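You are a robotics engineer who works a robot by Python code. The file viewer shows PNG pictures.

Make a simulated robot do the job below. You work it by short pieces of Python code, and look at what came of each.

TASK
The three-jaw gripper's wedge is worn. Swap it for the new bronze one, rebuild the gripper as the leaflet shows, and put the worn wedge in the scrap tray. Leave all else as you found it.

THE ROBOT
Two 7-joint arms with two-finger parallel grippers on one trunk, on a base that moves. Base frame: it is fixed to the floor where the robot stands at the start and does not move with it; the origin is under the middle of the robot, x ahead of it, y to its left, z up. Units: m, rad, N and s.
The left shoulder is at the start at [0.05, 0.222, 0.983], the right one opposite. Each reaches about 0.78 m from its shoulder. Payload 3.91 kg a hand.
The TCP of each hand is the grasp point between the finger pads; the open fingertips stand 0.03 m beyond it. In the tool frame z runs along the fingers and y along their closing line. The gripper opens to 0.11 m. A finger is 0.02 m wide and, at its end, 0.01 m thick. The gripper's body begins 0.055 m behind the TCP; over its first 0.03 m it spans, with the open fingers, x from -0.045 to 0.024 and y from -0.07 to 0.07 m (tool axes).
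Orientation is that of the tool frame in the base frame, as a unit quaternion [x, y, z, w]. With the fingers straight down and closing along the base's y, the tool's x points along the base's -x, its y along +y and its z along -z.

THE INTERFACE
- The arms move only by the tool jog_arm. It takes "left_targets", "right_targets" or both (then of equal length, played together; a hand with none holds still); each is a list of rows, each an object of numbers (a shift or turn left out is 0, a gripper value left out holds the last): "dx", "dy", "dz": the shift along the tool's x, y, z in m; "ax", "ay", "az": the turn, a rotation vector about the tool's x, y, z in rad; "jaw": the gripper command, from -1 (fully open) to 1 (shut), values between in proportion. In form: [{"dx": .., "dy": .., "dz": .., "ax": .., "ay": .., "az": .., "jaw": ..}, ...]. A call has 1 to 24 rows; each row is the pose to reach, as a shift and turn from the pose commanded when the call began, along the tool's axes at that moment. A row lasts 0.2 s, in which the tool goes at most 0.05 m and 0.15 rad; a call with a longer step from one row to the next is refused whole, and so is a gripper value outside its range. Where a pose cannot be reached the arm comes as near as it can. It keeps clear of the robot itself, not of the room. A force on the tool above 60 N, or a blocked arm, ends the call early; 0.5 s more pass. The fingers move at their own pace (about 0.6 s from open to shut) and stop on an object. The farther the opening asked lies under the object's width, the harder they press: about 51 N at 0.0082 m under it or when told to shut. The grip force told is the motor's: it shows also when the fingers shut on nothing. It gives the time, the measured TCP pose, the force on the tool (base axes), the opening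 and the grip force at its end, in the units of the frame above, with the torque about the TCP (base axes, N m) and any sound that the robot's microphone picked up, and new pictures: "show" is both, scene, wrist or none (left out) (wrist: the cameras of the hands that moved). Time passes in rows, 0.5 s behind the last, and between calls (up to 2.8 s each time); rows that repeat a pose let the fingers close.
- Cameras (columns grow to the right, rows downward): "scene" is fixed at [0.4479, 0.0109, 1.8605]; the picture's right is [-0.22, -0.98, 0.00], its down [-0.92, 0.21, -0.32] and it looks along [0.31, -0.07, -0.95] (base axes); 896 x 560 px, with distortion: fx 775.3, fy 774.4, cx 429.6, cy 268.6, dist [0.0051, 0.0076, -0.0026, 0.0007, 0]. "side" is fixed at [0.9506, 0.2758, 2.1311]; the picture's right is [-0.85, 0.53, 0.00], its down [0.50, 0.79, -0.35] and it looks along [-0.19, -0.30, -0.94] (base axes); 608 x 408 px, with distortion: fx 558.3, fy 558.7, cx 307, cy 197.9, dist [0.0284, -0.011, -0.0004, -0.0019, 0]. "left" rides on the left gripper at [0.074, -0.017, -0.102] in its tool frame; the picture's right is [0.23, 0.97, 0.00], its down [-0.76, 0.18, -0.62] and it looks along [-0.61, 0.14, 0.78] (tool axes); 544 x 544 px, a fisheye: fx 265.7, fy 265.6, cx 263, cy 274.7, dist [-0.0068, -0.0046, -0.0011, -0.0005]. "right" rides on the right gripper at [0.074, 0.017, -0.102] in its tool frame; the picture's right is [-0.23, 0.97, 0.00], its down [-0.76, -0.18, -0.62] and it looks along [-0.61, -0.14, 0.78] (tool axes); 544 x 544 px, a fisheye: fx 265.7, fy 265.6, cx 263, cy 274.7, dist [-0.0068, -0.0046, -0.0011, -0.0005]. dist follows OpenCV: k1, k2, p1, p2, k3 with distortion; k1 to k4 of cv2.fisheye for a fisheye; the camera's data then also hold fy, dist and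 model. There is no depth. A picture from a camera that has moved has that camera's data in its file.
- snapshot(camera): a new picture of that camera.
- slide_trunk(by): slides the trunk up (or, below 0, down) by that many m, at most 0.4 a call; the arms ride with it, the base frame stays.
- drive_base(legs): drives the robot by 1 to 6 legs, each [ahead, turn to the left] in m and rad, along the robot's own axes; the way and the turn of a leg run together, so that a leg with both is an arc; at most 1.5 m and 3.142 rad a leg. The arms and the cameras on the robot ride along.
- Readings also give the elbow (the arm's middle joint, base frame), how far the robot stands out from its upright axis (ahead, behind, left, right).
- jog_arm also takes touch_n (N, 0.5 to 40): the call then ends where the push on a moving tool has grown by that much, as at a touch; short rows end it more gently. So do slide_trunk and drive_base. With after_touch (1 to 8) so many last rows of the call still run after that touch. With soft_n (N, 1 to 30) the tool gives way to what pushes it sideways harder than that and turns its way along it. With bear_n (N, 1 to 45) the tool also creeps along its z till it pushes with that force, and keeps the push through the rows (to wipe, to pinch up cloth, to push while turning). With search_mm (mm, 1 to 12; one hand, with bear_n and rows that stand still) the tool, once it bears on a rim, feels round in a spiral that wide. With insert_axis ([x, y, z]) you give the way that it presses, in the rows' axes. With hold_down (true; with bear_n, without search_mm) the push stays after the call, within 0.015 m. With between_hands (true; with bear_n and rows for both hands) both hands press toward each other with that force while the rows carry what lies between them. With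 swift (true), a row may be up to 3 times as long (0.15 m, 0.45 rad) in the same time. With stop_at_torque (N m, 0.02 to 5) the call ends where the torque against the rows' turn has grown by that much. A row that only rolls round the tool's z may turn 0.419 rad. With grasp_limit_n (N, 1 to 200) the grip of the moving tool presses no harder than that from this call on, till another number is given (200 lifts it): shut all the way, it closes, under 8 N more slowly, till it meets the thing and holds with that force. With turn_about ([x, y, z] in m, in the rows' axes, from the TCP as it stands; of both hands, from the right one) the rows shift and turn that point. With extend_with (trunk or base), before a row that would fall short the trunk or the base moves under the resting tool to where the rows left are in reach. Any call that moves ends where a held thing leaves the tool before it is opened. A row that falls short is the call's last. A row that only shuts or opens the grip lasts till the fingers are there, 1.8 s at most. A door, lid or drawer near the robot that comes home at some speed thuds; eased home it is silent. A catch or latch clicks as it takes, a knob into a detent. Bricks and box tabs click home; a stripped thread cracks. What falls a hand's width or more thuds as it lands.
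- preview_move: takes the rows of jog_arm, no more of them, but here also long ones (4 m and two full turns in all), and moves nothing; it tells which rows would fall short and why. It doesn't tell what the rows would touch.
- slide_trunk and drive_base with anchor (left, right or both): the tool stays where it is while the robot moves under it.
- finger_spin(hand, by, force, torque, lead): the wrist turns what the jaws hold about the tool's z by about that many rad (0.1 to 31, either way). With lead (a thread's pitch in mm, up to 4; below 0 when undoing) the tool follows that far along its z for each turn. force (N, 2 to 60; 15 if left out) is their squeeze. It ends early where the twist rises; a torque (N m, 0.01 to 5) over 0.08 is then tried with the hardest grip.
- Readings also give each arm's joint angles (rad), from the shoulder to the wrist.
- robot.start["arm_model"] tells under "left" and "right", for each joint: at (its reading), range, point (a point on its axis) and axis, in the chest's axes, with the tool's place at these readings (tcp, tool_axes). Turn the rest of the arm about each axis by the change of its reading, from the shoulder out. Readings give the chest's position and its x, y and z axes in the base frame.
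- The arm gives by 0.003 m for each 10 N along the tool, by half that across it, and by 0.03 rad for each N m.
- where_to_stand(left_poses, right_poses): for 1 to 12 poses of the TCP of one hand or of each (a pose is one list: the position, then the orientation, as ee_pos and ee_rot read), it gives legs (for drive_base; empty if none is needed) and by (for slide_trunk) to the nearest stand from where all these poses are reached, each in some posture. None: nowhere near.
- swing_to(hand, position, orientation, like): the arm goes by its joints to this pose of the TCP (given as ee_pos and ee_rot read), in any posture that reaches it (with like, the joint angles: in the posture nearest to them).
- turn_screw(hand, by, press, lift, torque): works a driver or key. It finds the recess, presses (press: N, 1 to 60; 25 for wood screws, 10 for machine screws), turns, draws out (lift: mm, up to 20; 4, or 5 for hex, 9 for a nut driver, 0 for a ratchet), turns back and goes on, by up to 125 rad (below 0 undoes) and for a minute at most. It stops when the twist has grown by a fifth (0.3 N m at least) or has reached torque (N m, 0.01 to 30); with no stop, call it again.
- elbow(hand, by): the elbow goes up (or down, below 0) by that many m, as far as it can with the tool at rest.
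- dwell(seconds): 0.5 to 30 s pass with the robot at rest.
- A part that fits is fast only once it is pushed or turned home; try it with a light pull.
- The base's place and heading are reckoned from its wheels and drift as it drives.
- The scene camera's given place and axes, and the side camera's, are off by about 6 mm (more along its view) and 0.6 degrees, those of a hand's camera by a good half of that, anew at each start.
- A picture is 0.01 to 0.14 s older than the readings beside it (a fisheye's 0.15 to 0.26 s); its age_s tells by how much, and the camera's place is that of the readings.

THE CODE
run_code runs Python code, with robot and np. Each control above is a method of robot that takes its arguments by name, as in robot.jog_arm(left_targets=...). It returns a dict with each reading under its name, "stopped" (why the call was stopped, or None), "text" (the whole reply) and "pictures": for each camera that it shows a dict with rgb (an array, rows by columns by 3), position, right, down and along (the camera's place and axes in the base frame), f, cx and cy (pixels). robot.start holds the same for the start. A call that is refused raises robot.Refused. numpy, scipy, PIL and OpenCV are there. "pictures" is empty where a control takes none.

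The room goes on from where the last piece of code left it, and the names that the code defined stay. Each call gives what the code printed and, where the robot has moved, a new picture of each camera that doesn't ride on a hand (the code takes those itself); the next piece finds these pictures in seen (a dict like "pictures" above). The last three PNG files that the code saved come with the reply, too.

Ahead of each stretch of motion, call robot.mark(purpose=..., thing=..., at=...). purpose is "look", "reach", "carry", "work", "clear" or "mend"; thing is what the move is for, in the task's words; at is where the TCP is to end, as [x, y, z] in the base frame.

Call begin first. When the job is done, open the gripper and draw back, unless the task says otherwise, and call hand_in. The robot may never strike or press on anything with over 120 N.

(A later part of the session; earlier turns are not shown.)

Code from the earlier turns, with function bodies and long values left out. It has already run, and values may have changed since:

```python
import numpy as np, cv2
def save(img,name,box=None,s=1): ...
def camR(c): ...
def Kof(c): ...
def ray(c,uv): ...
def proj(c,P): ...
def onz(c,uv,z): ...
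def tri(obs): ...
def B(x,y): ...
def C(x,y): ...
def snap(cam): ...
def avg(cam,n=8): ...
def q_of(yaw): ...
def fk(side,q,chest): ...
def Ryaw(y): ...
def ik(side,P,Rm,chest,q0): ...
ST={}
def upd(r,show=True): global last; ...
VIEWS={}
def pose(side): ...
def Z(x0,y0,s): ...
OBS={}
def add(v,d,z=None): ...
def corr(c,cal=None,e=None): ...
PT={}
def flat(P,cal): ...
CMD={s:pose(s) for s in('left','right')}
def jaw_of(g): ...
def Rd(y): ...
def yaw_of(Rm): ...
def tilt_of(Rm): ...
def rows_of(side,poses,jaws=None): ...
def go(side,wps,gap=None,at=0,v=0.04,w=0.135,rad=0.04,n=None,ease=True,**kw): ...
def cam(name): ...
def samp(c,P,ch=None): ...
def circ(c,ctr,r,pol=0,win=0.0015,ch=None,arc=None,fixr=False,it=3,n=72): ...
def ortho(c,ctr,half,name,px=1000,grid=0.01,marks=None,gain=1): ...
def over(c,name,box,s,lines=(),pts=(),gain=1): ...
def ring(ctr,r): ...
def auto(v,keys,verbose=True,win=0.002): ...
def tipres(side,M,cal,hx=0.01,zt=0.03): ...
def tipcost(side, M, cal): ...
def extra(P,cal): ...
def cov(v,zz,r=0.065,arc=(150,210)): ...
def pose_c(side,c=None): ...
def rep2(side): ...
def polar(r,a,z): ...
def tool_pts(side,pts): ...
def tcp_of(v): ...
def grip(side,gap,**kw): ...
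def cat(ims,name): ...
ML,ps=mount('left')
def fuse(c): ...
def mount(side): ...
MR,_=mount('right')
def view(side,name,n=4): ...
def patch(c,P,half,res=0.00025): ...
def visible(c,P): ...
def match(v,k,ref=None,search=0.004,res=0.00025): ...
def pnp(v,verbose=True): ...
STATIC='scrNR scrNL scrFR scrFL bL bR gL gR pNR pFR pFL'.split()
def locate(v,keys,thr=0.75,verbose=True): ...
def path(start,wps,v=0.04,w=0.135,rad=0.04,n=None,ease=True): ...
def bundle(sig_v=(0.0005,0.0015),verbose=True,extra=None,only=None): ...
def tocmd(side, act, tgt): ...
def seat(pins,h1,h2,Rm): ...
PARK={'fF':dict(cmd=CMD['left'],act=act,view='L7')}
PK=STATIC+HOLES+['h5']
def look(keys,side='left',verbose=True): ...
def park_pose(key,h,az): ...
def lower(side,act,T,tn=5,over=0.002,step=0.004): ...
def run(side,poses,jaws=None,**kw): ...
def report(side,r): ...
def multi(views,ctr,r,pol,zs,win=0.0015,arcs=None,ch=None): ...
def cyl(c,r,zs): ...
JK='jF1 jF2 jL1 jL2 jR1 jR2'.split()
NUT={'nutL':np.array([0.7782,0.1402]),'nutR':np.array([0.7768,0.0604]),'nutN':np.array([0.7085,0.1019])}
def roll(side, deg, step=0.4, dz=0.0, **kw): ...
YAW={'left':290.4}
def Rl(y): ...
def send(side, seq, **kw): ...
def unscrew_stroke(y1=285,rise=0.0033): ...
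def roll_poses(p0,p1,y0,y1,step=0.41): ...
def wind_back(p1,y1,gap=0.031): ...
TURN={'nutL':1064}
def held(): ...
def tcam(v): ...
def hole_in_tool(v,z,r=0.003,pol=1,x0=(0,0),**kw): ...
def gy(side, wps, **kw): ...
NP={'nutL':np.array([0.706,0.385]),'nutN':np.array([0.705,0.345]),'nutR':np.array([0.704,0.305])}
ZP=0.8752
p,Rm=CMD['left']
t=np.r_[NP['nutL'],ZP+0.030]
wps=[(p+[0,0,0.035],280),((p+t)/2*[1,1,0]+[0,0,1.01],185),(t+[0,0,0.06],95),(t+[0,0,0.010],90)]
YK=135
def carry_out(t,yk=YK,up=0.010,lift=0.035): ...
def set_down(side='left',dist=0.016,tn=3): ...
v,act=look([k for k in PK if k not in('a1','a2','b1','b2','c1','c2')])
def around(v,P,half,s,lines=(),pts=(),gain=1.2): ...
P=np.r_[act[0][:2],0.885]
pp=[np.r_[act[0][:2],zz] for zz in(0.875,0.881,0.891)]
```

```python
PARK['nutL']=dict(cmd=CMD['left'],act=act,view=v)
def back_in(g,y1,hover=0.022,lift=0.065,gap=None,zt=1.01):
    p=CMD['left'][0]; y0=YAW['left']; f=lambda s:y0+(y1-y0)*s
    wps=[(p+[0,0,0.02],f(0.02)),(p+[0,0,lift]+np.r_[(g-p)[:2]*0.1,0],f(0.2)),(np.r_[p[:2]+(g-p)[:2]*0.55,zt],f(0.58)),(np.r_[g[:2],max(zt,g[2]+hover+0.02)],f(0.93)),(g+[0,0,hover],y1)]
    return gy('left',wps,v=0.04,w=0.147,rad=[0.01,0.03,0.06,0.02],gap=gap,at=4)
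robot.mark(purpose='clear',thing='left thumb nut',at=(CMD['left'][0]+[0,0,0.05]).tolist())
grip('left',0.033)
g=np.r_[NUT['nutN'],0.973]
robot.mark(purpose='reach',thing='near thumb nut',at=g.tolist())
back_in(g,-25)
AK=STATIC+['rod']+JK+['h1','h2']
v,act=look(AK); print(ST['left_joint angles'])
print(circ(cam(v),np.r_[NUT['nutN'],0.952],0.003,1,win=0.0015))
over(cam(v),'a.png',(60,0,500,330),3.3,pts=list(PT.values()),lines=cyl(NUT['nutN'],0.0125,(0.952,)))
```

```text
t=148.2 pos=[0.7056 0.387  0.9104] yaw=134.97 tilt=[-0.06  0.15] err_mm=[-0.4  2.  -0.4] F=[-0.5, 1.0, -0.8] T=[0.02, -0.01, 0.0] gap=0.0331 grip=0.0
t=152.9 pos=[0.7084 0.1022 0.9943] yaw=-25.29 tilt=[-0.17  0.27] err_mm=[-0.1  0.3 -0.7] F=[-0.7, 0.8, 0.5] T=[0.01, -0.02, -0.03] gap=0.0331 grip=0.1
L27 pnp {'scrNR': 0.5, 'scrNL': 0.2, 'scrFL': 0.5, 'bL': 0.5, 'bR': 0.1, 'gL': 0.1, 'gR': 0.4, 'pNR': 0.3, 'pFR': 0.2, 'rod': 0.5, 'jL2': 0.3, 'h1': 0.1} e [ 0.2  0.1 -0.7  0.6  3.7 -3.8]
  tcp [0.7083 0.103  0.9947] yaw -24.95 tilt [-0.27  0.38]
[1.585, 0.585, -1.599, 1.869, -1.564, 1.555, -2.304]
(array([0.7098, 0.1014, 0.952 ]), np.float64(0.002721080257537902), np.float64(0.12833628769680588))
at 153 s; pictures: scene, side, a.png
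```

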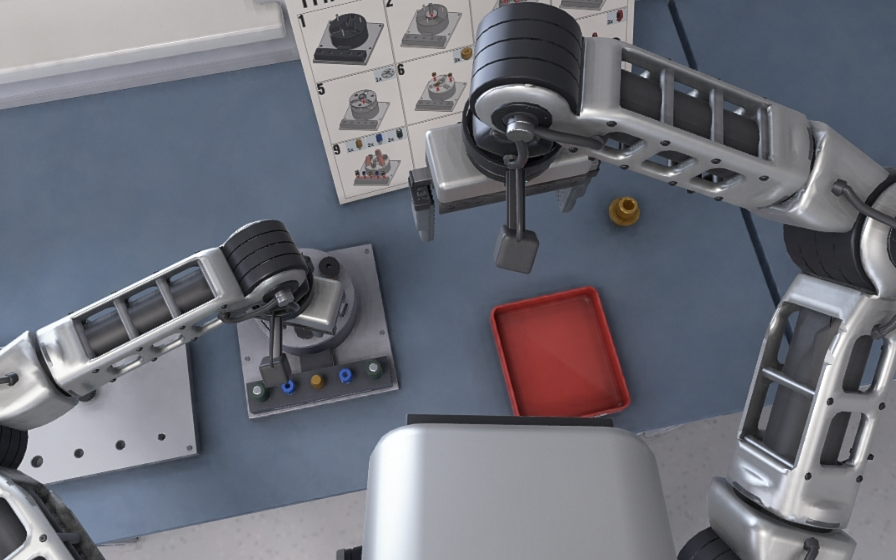

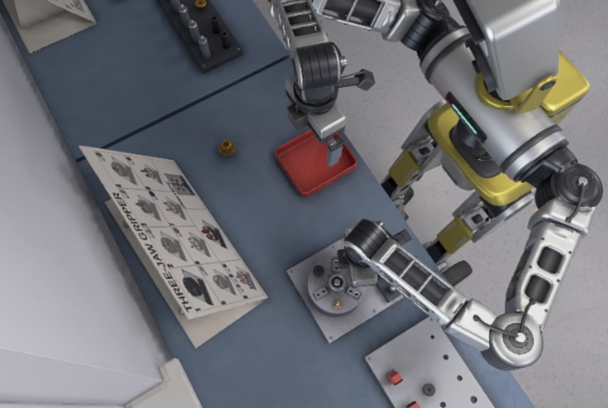

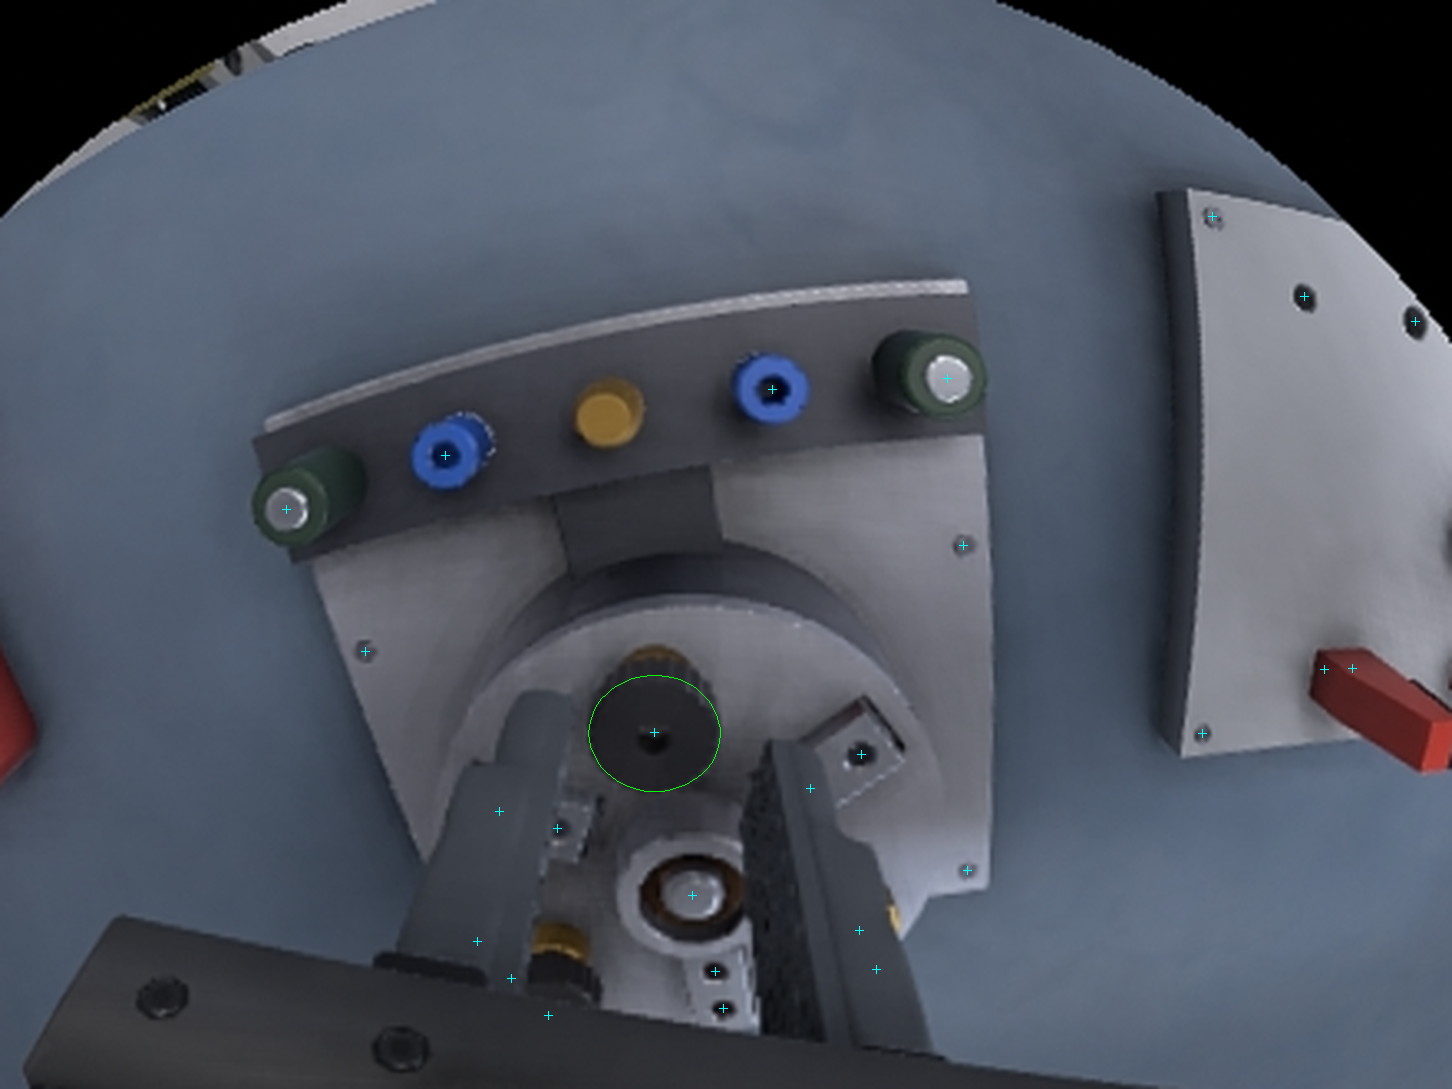

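```python
NUT['nutN']=np.array([0.7088,0.1018])
def yaw_range(lim=2.87):
    q=ST['left_joint angles'][6]; return YAW['left']-np.degrees(q+lim),YAW['left']+np.degrees(lim-q)
def take_nut(key,act):
    lo,hi=yaw_range(); print('yaw range',lo,hi)
    mid=((2*act[0]+pose('left')[0])/3,act[1])
    pc,Rc=tocmd('left',mid,(np.r_[NUT[key],0.9738],lo))
    go('left',[(pc,lo)],v=0.015,w=0.14,gap=0.031); YAW['left']=lo
    v,act=look(AK); off=np.r_[NUT[key],0.952]-act[0]; print('nut from tcp',off)
    return lo,hi,act
lo,hi,act=take_nut('nutN',act)
def unscrew(key,lo,hi,act,maxn=7):
    robot.mark(purpose='work',thing='unscrew the thumb nut',at=(act[0]+[0,0,0.009]).tolist())
    d=np.r_[NUT[key],0.9738]-act[0]
    pg=CMD['left'][0]+d
    if np.abs(d).max()>0.0012: run('left',[(pg,CMD['left'][1])])
    TURN[key]=0
    for i in range(maxn):
        if i: pg=pg+[0,0,0.0009]; wind_back(pg,lo)
        unscrew_stroke(hi,rise=0.0012 if i<3 else 0.005); TURN[key]+=hi-lo
        print('turns %.2f'%(TURN[key]/360),'held',held())
        if np.linalg.norm(ST['left_wrist_force'][:2])>15 or last['stopped']: print('CHECK'); break
        if i>=3 and not held(): break
assert np.abs((np.r_[NUT['nutN'],0.9738]-act[0])).max()<0.003
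unscrew('nutN',lo,hi,act)
v,act=look(AK)
over(cam(v),'a.png',(160,140,340,300),6,lines=cyl(NUT['nutN'],0.0125,(0.957,)),gain=1.4)
```

```text
yaw range -57.42941120440461 271.44836320068794
t=154.4 pos=[0.7086 0.1004 0.9727] yaw=-57.49 tilt=[-0.16 -0.05] err_mm=[-0.4 -0.6 -1.5] F=[0.4, -0.5, 0.1] T=[0.0, 0.0, 0.03] gap=0.031 grip=0.0
L28 pnp {'scrNR': 0.8, 'scrNL': 0.2, 'scrFL': 0.4, 'bL': 0.5, 'bR': 0.2, 'gL': 0.2, 'gR': 0.1, 'pFR': 0.3, 'jF2': 0.5, 'jL1': 0.6, 'jL2': 0.2, 'jR1': 0.2, 'jR2': 0.3} e [ 0.4  0.2 -0.6  0.2  1.5  0.6]
  tcp [0.7084 0.1019 0.9732] yaw -57.40 tilt [-0.08  0.05]
nut from tcp [ 0.0004 -0.0001 -0.0212]
t=158.4 pos=[0.7077 0.1009 0.9753] yaw=-88.70 tilt=[-0.08  0.08] err_mm=[-1.3 -0.1 -0.1] F=[-0.2, 0.1, 0.7] T=[0.05, -0.03, -0.01] gap=0.0246 grip=50.8
turns 0.91 held False
t=162.1 pos=[0.7072 0.1009 0.9754] yaw=-57.74 tilt=[-0.11 -0.2 ] err_mm=[-2.2  0.  -0.4] F=[-0.5, -0.3, -0.2] T=[0.03, -0.03, -0.02] gap=0.0305 grip=0.1
t=166.1 pos=[0.7078 0.1019 0.9745] yaw=-88.70 tilt=[-0.08 -0.08] err_mm=[-1.6  1.  -2.5] F=[0.5, 1.6, -2.0] T=[-0.05, -0.01, 0.0] gap=0.0247 grip=51.0
turns 1.83 held False
t=169.9 pos=[0.7087 0.0999 0.9764] yaw=-57.64 tilt=[-0.26  0.01] err_mm=[-0.7 -1.  -0.3] F=[-0.3, -0.3, -1.0] T=[0.04, 0.01, 0.0] gap=0.0303 grip=0.1
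t=173.8 pos=[0.7087 0.1004 0.9765] yaw=-88.70 tilt=[-0.16 -0.  ] err_mm=[-0.7 -0.5 -1.4] F=[-3.7, -1.3, -0.1] T=[0.02, 0.03, 0.0] gap=0.0246 grip=51.0
turns 2.74 held False
t=177.8 pos=[0.7077 0.1008 0.9764] yaw=-57.64 tilt=[-0.01 -0.26] err_mm=[-1.7 -0.1 -1.2] F=[-0.3, 0.0, 0.0] T=[0.0, 0.02, -0.04] gap=0.0313 grip=0.1
t=181.9 pos=[0.7092 0.1015 0.977 ] yaw=-88.87 tilt=[0. 0.] err_mm=[-0.2  0.6 -5.6] F=[1.3, -2.6, -17.1] T=[0.02, -0.06, -0.01] gap=0.024 grip=51.1
turns 3.65 held True
t=186.7 pos=[0.7078 0.1014 0.9771] yaw=-57.74 tilt=[-0.11 -0.2 ] err_mm=[-1.6  0.5 -1.4] F=[-0.7, -0.1, 0.3] T=[-0.02, 0.0, 0.0] gap=0.0314 grip=0.0
t=190.7 pos=[0.7093 0.1029 0.9822] yaw=-88.70 tilt=[-0.08  0.24] err_mm=[-0.1  2.  -1.3] F=[-0.4, 0.4, -0.2] T=[0.0, 0.0, 0.05] gap=0.0243 grip=51.2
turns 4.57 held False
L29 pnp {'scrNL': 0.2, 'scrFL': 0.2, 'bL': 0.6, 'bR': 0.2, 'gL': 0.4, 'gR': 0.1, 'pFR': 0.2, 'rod': 0.4, 'jF2': 0.9, 'jL1': 0.6, 'jL2': 0.4} e [ 0.  -0.4  0.7  0.5 -4.2 13.3]
  tcp [0.7084 0.1024 0.9817] yaw -89.43 tilt [0.15 0.32]
at 191 s; pictures: scene, side, a.png
```

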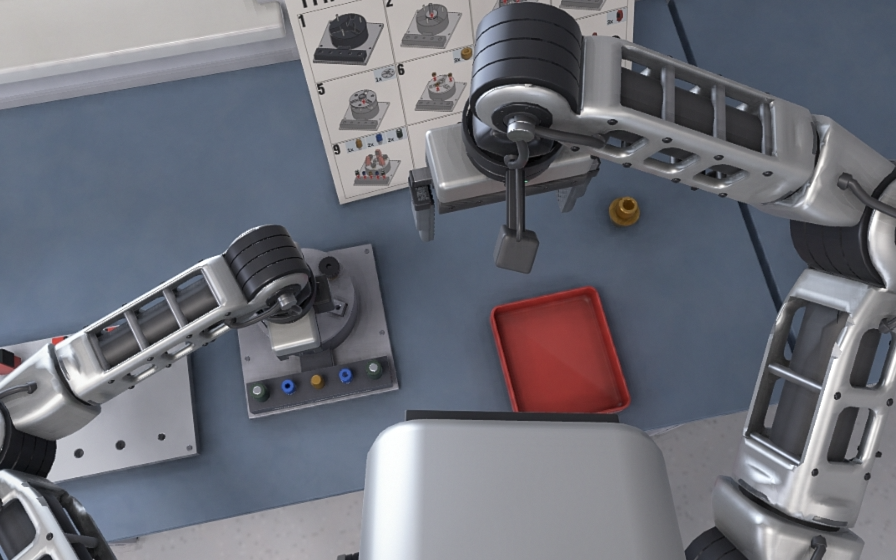

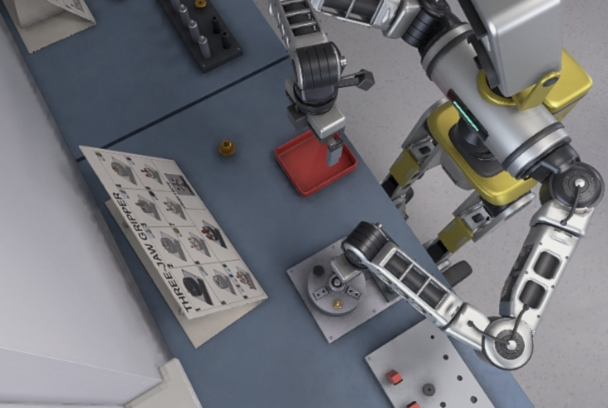

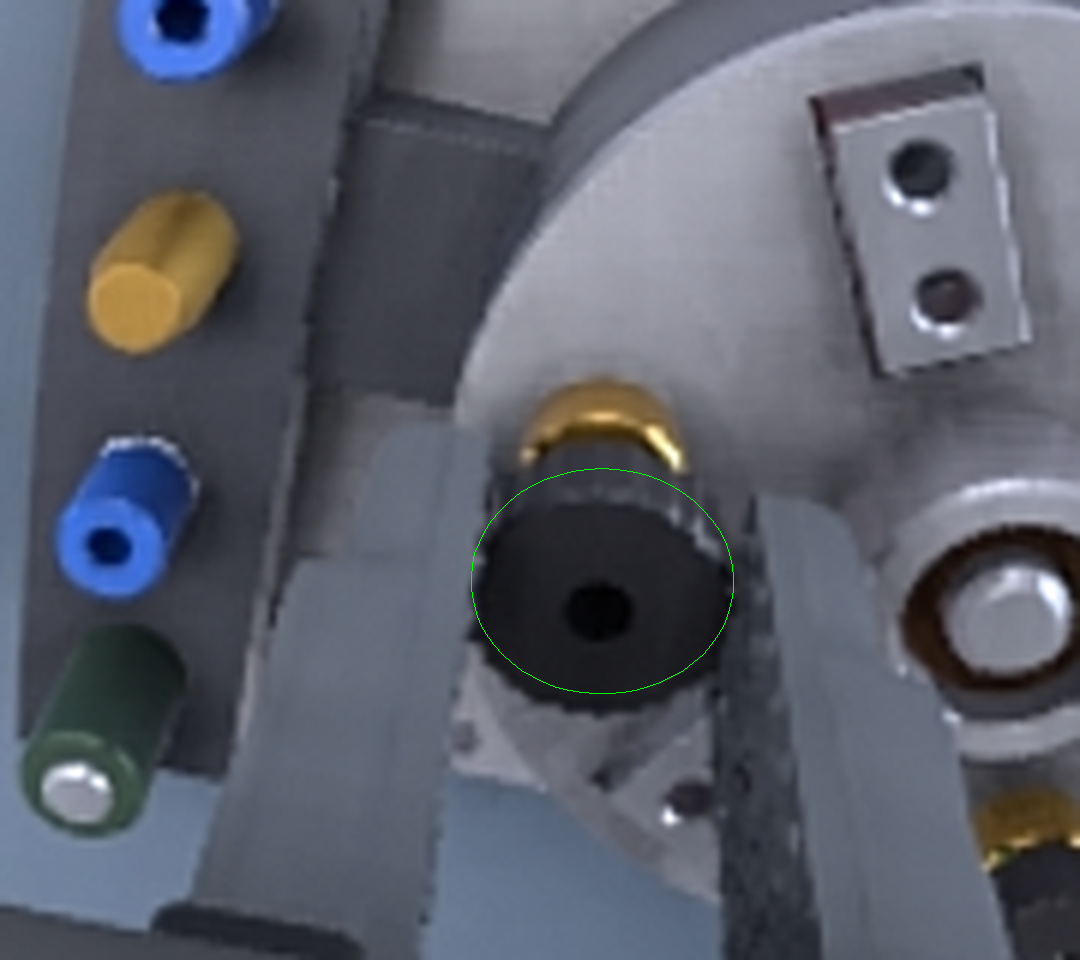

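```python
print(ST['robot x, y, heading'],ST['chest position'],ST['right_ee_pos'],ST['right_joint angles'])
t=np.r_[NP['nutN'],0.9108]
robot.mark(purpose='carry',thing='near thumb nut, to the parts plate',at=t.tolist())
carry_out(t,up=0.008); set_down(dist=0.014)
PK2=[k for k in PK if k not in('a1','a2','b1','b2','c1','c2')]
v,act=look(PK2); PARK['nutN']=dict(cmd=CMD['left'],act=act,view=v)
over(cam(v),'a.png',(60,0,544,330),3,pts=list(PT.values()))
print(ST['robot x, y, heading'],ST['chest position'])
```

```text
[0.3019, 0.003, 0.007] [0.3011, -0.0013, 1.1985] [0.6907, -0.102, 1.2589] [2.051, 0.496, -1.361, 1.595, -1.101, 1.97, -1.899]
t=194.6 pos=[0.7054 0.3467 0.9169] yaw=134.97 tilt=[-0.06  0.15] err_mm=[ 0.4  1.7 -1.9] F=[-0.2, -0.6, -0.8] T=[0.03, 0.02, 0.0] gap=0.0243 grip=51.1
t=195.9 pos=[0.7057 0.3463 0.9114] yaw=135.08 tilt=[-0.11  0.04] err_mm=[0.7 1.3 0. ] F=[-0.1, -0.4, 0.1] T=[0.01, 0.02, 0.02] gap=0.0243 grip=51.1
   > stopped in row 4 (left hand): the force on the tool changed by as much as was asked; the commanded pose now lies on the row's line, as far along as the tool got
L30 pnp {'scrNL': 0.2, 'pNR': 0.2, 'pFR': 0.3} e [-0.6 -0.3 -0.3  0.7  0.2 -0.8]
  tcp [0.7062 0.3466 0.9118] yaw 135.04 tilt [-0.05  0.05]
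[0.3019, 0.003, 0.007] [0.3008, -0.0013, 1.1984]
at 196 s; pictures: scene, side, a.png
```

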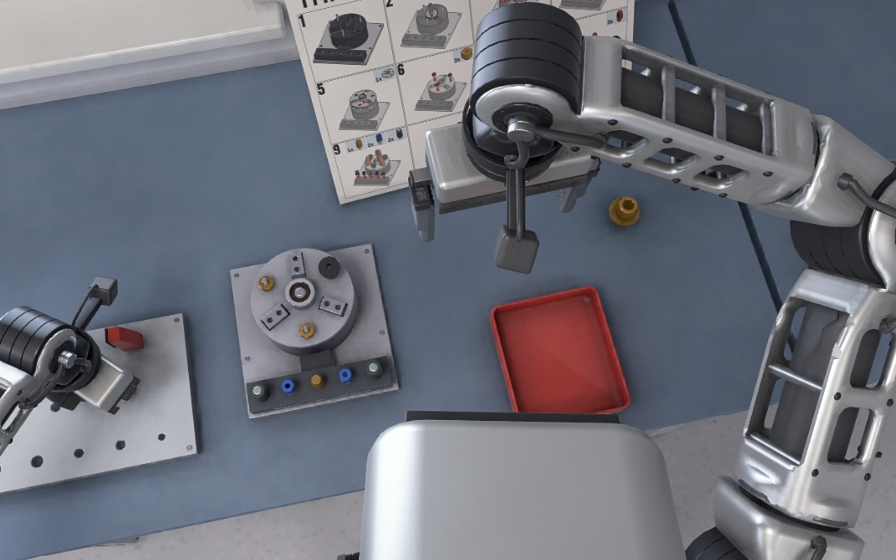

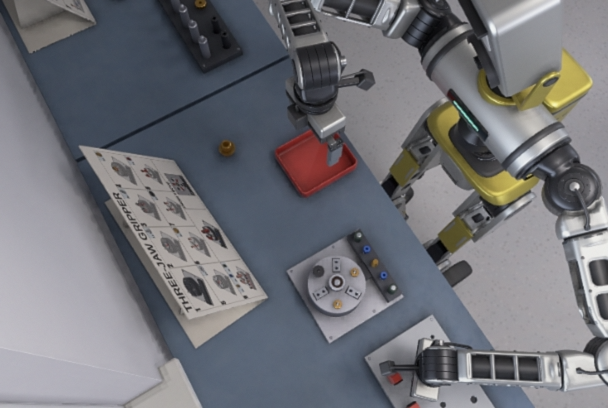

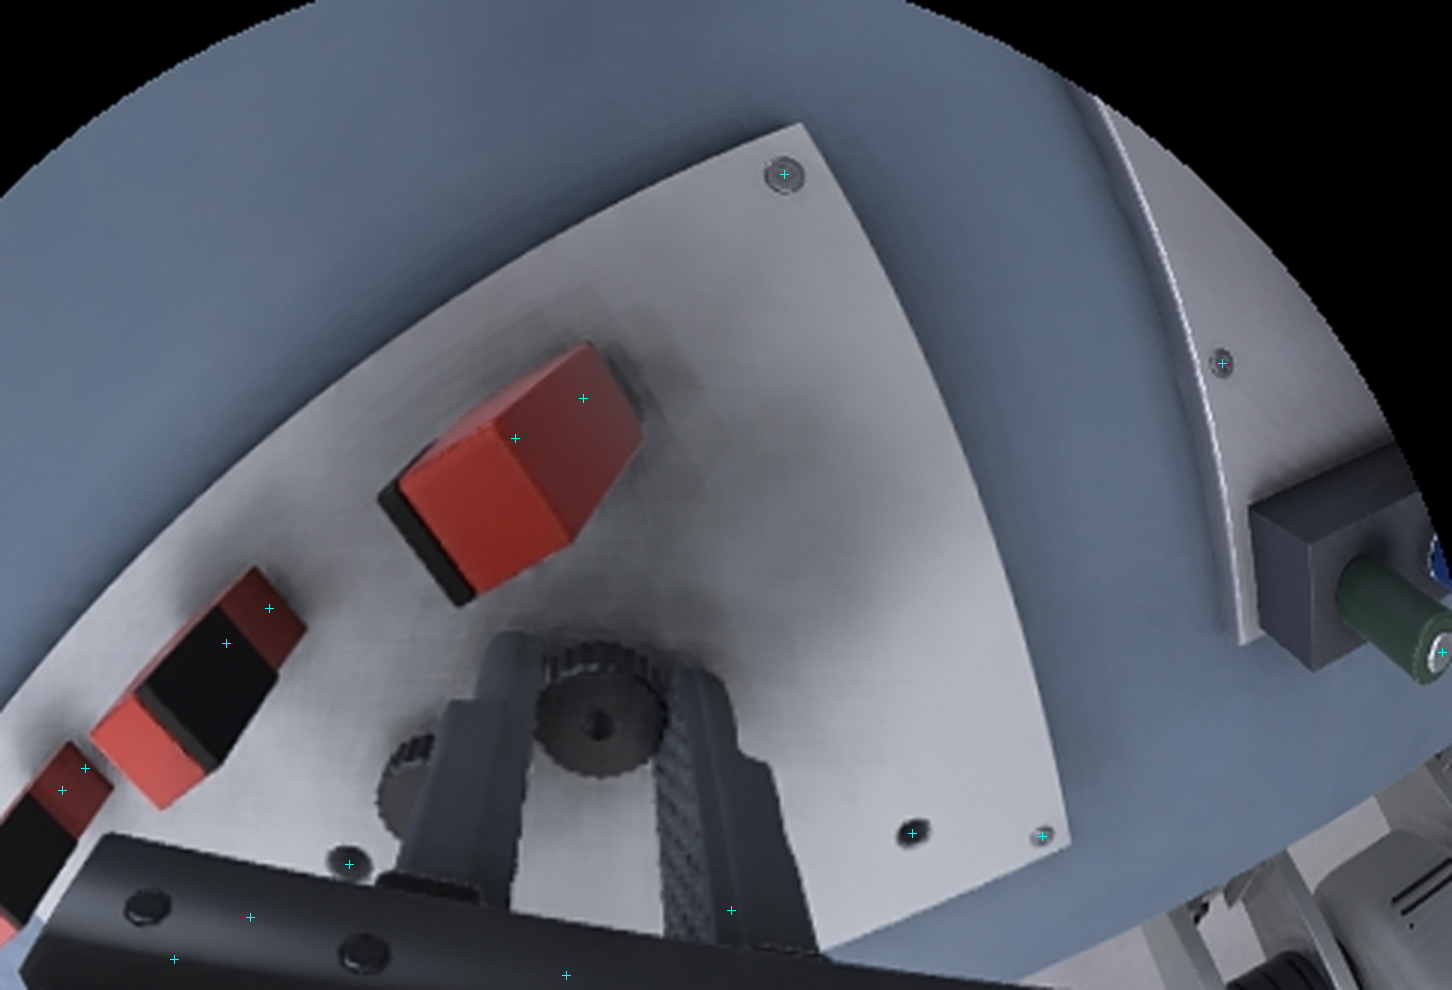

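```python
robot.mark(purpose='clear',thing='near thumb nut',at=(CMD['left'][0]+[0,0,0.05]).tolist())
grip('left',0.033)
g=np.r_[NUT['nutR'],0.973]
robot.mark(purpose='reach',thing='right thumb nut',at=g.tolist())
back_in(g,-22)
v,act=look(AK); print(ST['left_joint angles'])
print(circ(cam(v),np.r_[NUT['nutR'],0.952],0.003,1,win=0.0015))
over(cam(v),'a.png',(60,0,500,330),3.3,pts=list(PT.values()),lines=cyl(NUT['nutR'],0.0125,(0.952,)))
```

```text
t=196.4 pos=[0.7057 0.3464 0.9113] yaw=135.08 tilt=[-0.11  0.04] err_mm=[ 0.7  1.4 -0.1] F=[0.1, -0.1, 0.1] T=[0.01, 0.02, 0.0] gap=0.0335 grip=0.1
t=201.0 pos=[0.7763 0.0606 0.9952] yaw=-22.15 tilt=[-0.29  0.29] err_mm=[-0.5  0.2  0.2] F=[-0.5, 0.8, 0.7] T=[0.01, 0.0, 0.01] gap=0.0335 grip=0.1
L31 pnp {'scrNR': 0.3, 'scrNL': 0.0, 'scrFL': 0.2, 'bL': 0.3, 'bR': 0.2, 'gL': 0.1, 'gR': 0.2, 'pFR': 0.3, 'rod': 0.1, 'jF1': 0.6, 'jF2': 0.3, 'jL1': 0.4, 'jL2': 0.2, 'jR1': 0.2, 'jR2': 0.0} e [ 0.2  0.8 -1.5 -0.   2.3 -1.6]
  tcp [0.7756 0.061  0.9973] yaw -21.98 tilt [-0.24  0.35]
[1.438, 0.354, -1.438, 1.487, -1.7, 1.653, -2.412]
(array([0.7774, 0.0604, 0.952 ]), np.float64(0.003137157310680192), np.float64(0.09286216809591932))
at 201 s; pictures: scene, side, a.png
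```

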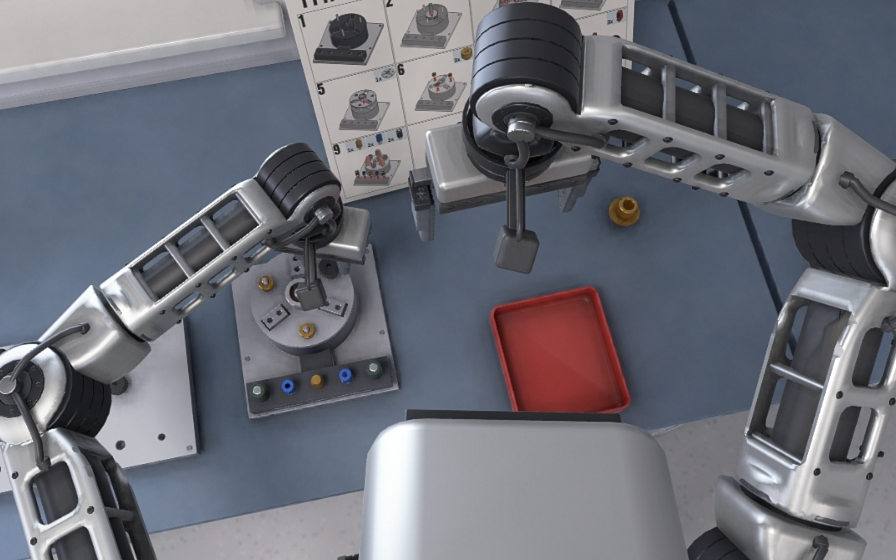

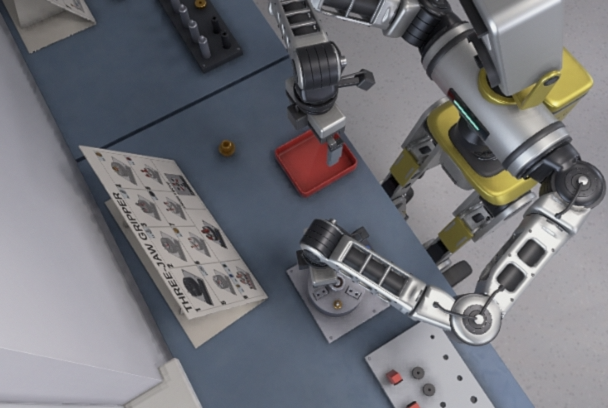

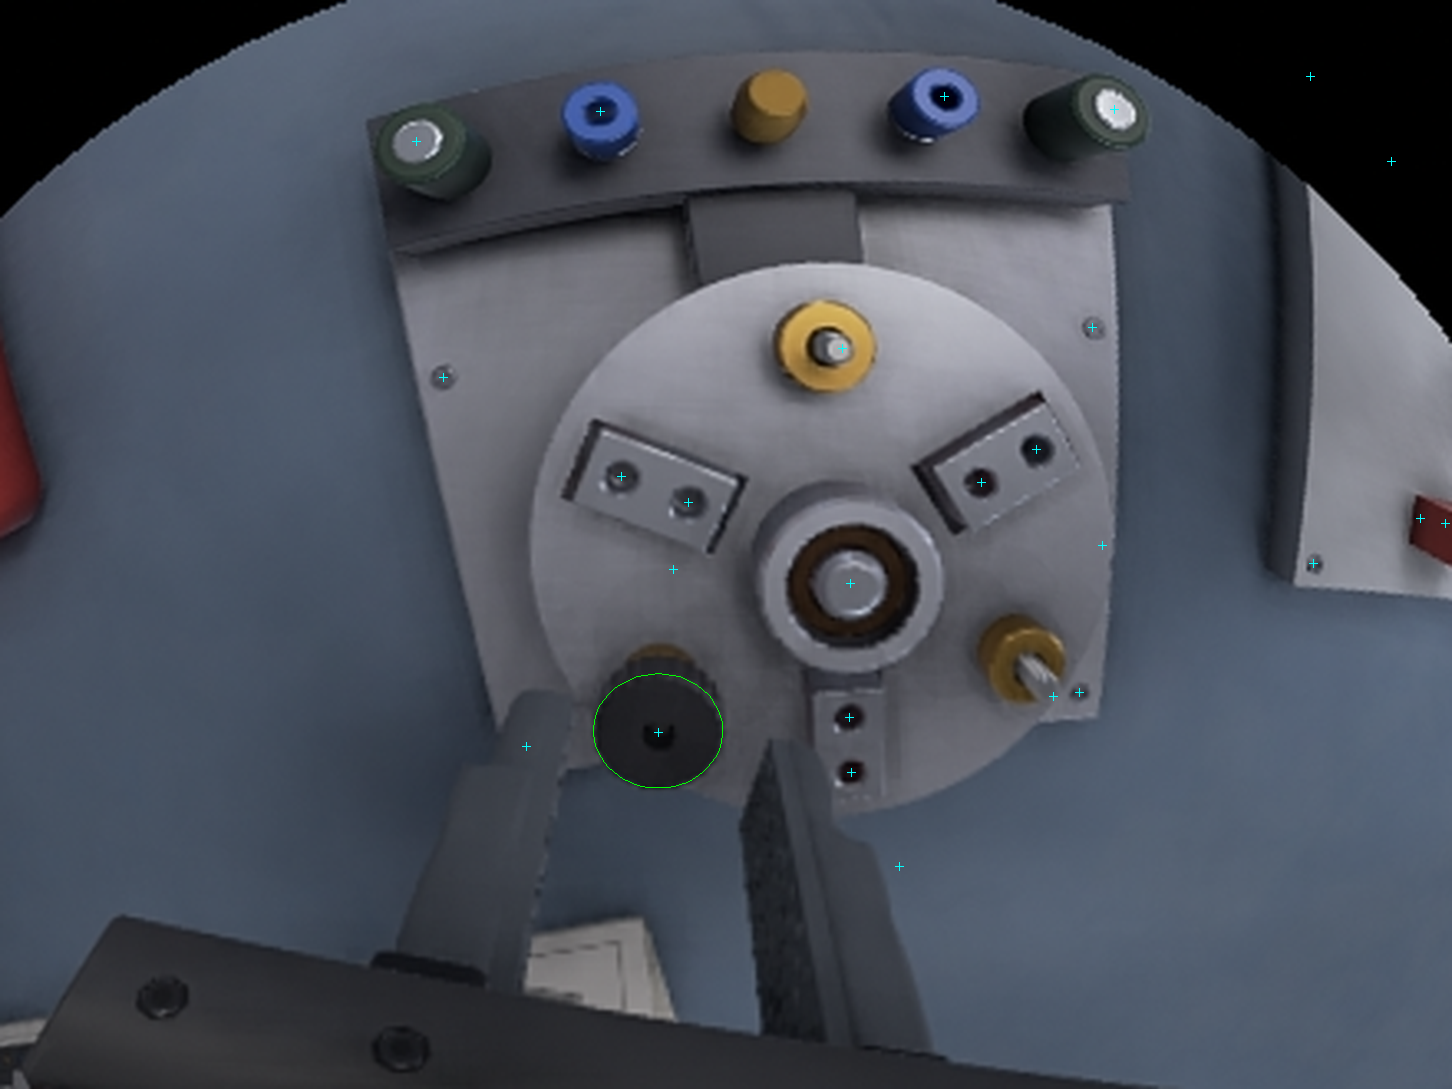

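```python
NUT['nutR']=np.array([0.7769,0.0604])
lo,hi,act=take_nut('nutR',act)
assert np.abs((np.r_[NUT['nutR'],0.9738]-act[0])).max()<0.003
unscrew('nutR',lo,hi,act)
v,act=look(AK)
over(cam(v),'a.png',(160,140,340,300),6,lines=cyl(NUT['nutR'],0.0125,(0.957,)),gain=1.4)
```

```text
yaw range -48.24146701699171 280.6363073881008
t=202.6 pos=[0.7772 0.0599 0.9727] yaw=-48.26 tilt=[-0.21  0.09] err_mm=[-0.7 -0.1  0.5] F=[0.1, 0.9, 0.6] T=[0.0, 0.0, 0.0] gap=0.0312 grip=0.0
L32 pnp {'scrNR': 0.3, 'scrNL': 0.2, 'scrFL': 0.2, 'bR': 0.3, 'gR': 0.1, 'pFR': 0.2, 'rod': 0.3, 'jF1': 0.5, 'jF2': 0.2, 'jL1': 0.4, 'jL2': 0.3, 'jR1': 0.3, 'jR2': 0.2} e [ 0.4 -1.  -0.7  1.4  1.5 -0.9]
  tcp [0.7759 0.0619 0.9727] yaw -48.14 tilt [-0.23  0.15]
nut from tcp [ 0.001  -0.0015 -0.0207]
t=203.1 pos=[0.7782 0.0588 0.9746] yaw=-48.16 tilt=[-0.1   0.05] err_mm=[-0.6  0.3  1.3] F=[0.4, 0.0, -0.5] T=[0.01, 0.04, 0.0] gap=0.0312 grip=0.1
t=207.1 pos=[0.7768 0.0595 0.9753] yaw=-79.61 tilt=[-0.15 -0.18] err_mm=[-2.   1.   0.8] F=[-3.3, -1.5, 0.8] T=[-0.17, 0.06, -0.04] gap=0.0239 grip=50.8
turns 0.91 held False
t=211.0 pos=[0.7762 0.0592 0.9739] yaw=-48.41 tilt=[0. 0.] err_mm=[-2.6  0.7 -0.3] F=[-0.2, 0.0, 0.6] T=[0.0, -0.02, -0.01] gap=0.0309 grip=0.0
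t=215.0 pos=[0.7772 0.0586 0.9734] yaw=-79.29 tilt=[-0.07 -0.09] err_mm=[-1.6  0.1 -2. ] F=[-2.3, -0.1, -3.1] T=[-0.17, 0.03, -0.05] gap=0.0238 grip=50.7
turns 1.83 held True
t=219.5 pos=[0.7787 0.0579 0.9747] yaw=-48.31 tilt=[ 0.01 -0.26] err_mm=[-0.1 -0.6 -0.4] F=[0.2, -0.2, -0.3] T=[-0.01, 0.0, 0.0] gap=0.0311 grip=0.1
t=223.5 pos=[0.7777 0.0592 0.9764] yaw=-79.61 tilt=[-0.15 -0.18] err_mm=[-1.1  0.7  0.1] F=[0.2, -2.2, 0.2] T=[-0.04, -0.02, -0.02] gap=0.0243 grip=51.4
turns 2.74 held False
t=227.4 pos=[0.778  0.0596 0.976 ] yaw=-48.52 tilt=[-0.21  0.09] err_mm=[-0.8  1.1 -0. ] F=[-0.2, -0.3, 0.5] T=[-0.02, -0.04, 0.02] gap=0.0312 grip=0.1
t=231.4 pos=[0.7754 0.0585 0.9773] yaw=-79.54 tilt=[-0.15 -0.18] err_mm=[-3.4 -0.  -3.7] F=[-2.5, -1.5, -7.2] T=[-0.18, -0.07, -0.01] gap=0.024 grip=51.2
turns 3.65 held True
t=235.6 pos=[0.7779 0.0597 0.9774] yaw=-48.67 tilt=[-0.1   0.05] err_mm=[-0.9  1.2  0.5] F=[0.3, -0.2, 0.2] T=[0.02, 0.01, 0.01] gap=0.0311 grip=0.2
t=239.4 pos=[0.7786 0.0587 0.9813] yaw=-79.70 tilt=[-0.32 -0.03] err_mm=[-0.2  0.2 -0.6] F=[0.0, -1.3, 0.7] T=[-0.06, 0.01, 0.02] gap=0.0241 grip=51.0
turns 4.57 held False
L33 pnp {'rod': 0.3, 'jF1': 1.9, 'jL1': 2.8, 'jR1': 2.0} e [ 1.1 -1.3 -0.6  1.2 -0.6 18. ]
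  tcp [0.7785 0.0608 0.9816] yaw -80.51 tilt [0.25 0.31]
at 239 s; pictures: scene, side, a.png
```

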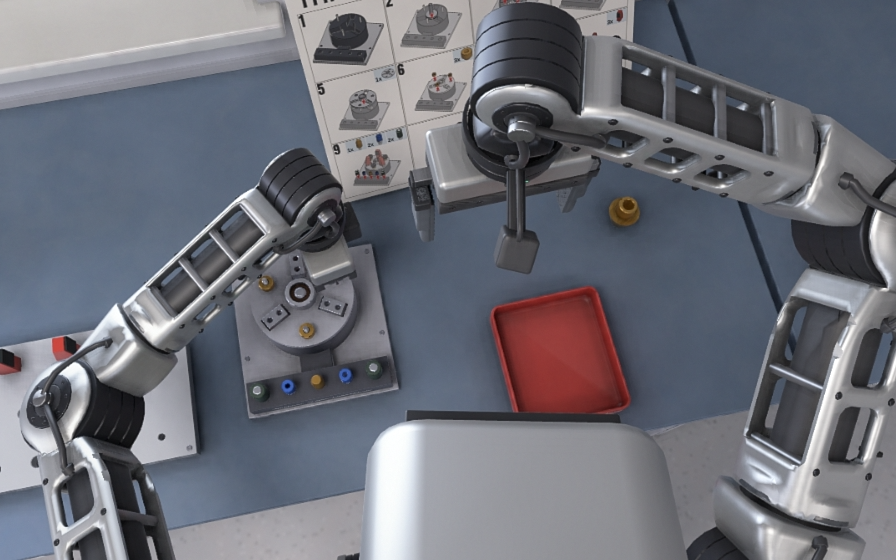

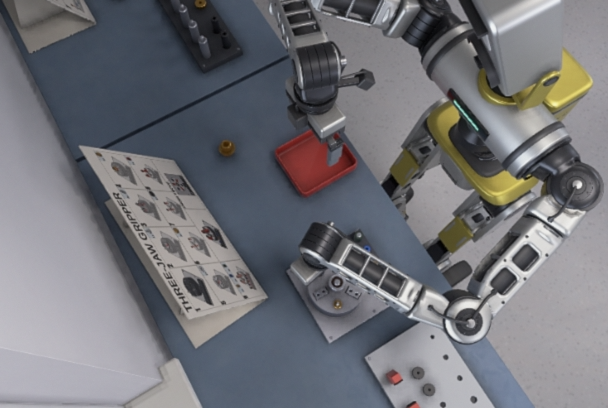

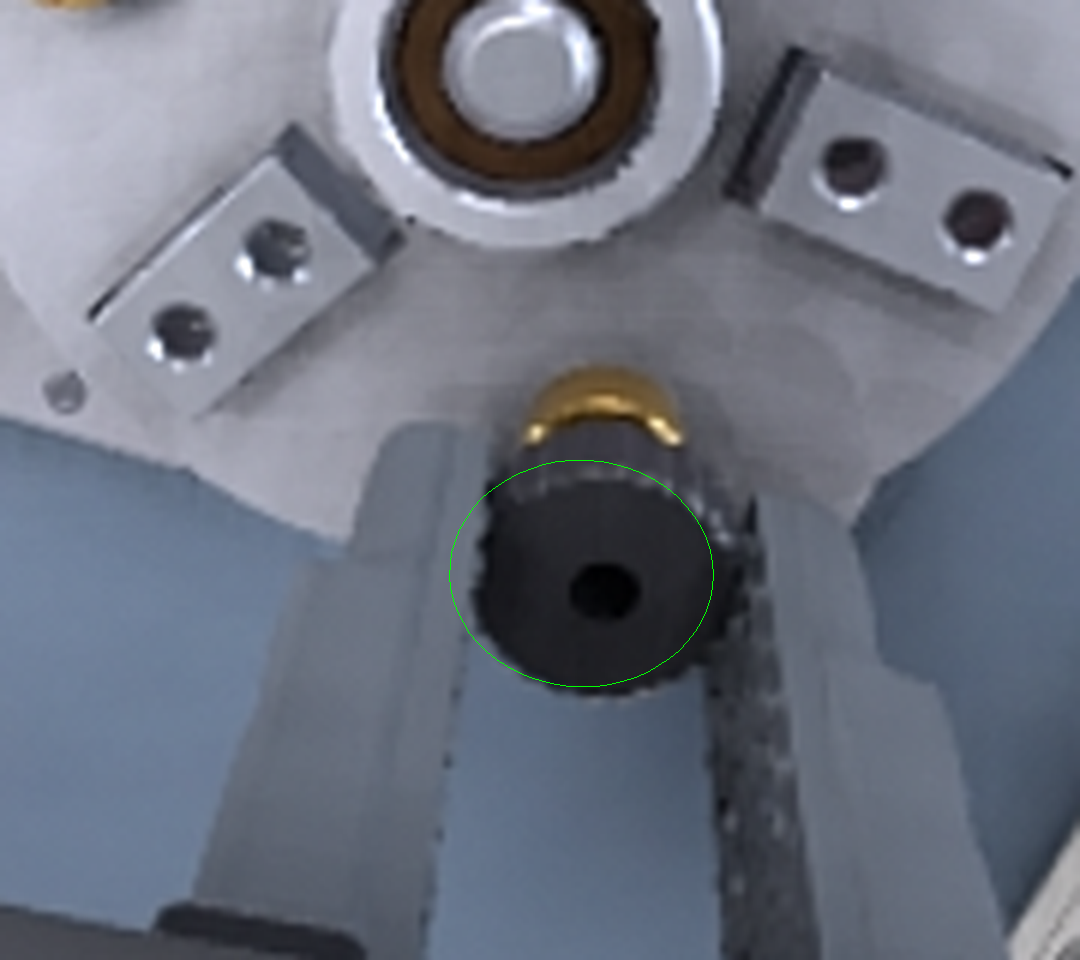

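```python
for w in ('L33','L23','L24','L19','L29'):
    for k in [k for (a,k) in OBS if a==w]: OBS.pop((w,k))
t=np.r_[NP['nutR'],0.9115]
robot.mark(purpose='carry',thing='right thumb nut, to the parts plate',at=t.tolist())
carry_out(t,up=0.008); set_down(dist=0.014)
v,act=look(PK2); PARK['nutR']=dict(cmd=CMD['left'],act=act,view=v)
over(cam(v),'a.png',(60,0,544,330),3,pts=list(PT.values()))
VIEWS['S4']=dict(avg('scene',6),side='scene')
for w in ('L31','S4'):
    for k in NUT:
        if w=='L31' and k=='nutR': continue
        print(w,k,[ (zz,np.round(np.r_[x[0][:2],x[1]]*1000,1).tolist()) for zz in (0.936,0.938) for x in [circ(cam(w),np.r_[NUT[k],zz],0.009,-1,win=0.002,ch=(1,0,-1))]])
```

```text
t=243.9 pos=[0.7029 0.3054 0.9203] yaw=134.72 tilt=[-0.06  0.15] err_mm=[-1.1  0.4  0.8] F=[-0.4, 0.3, 0.4] T=[0.02, 0.04, 0.01] gap=0.0241 grip=50.7
t=245.5 pos=[0.7036 0.3056 0.9129] yaw=134.72 tilt=[0.04 0.11] err_mm=[-0.4  0.6  0. ] F=[-0.6, 0.0, 0.6] T=[-0.01, 0.0, -0.03] gap=0.0241 grip=51.2
   > stopped in row 6 (left hand): the force on the tool changed by as much as was asked; the commanded pose now lies on the row's line, as far along as the tool got
L34 pnp {'scrNL': 0.2, 'bL': 0.5, 'gL': 0.6, 'pNR': 0.3, 'pFR': 0.2} e [-0.5 -0.7 -0.   1.  -0.8 -0.7]
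  tcp [0.7049 0.3057 0.9123] yaw 134.72 tilt [0.08 0.  ]
L31 nutL [(0.936, [778.4, 140.4, 9.1]), (0.938, [777.5, 139.6, 9.0])]
L31 nutN [(0.936, [708.7, 101.9, 8.8]), (0.938, [708.6, 101.6, 8.7])]
S4 nutL [(0.936, [778.1, 140.3, 9.1]), (0.938, [777.4, 140.0, 9.0])]
S4 nutR [(0.936, [776.8, 60.7, 9.0]), (0.938, [776.1, 60.5, 9.0])]
S4 nutN [(0.936, [708.4, 101.7, 8.9]), (0.938, [707.9, 101.5, 8.8])]
at 246 s; pictures: scene, side, a.png
```

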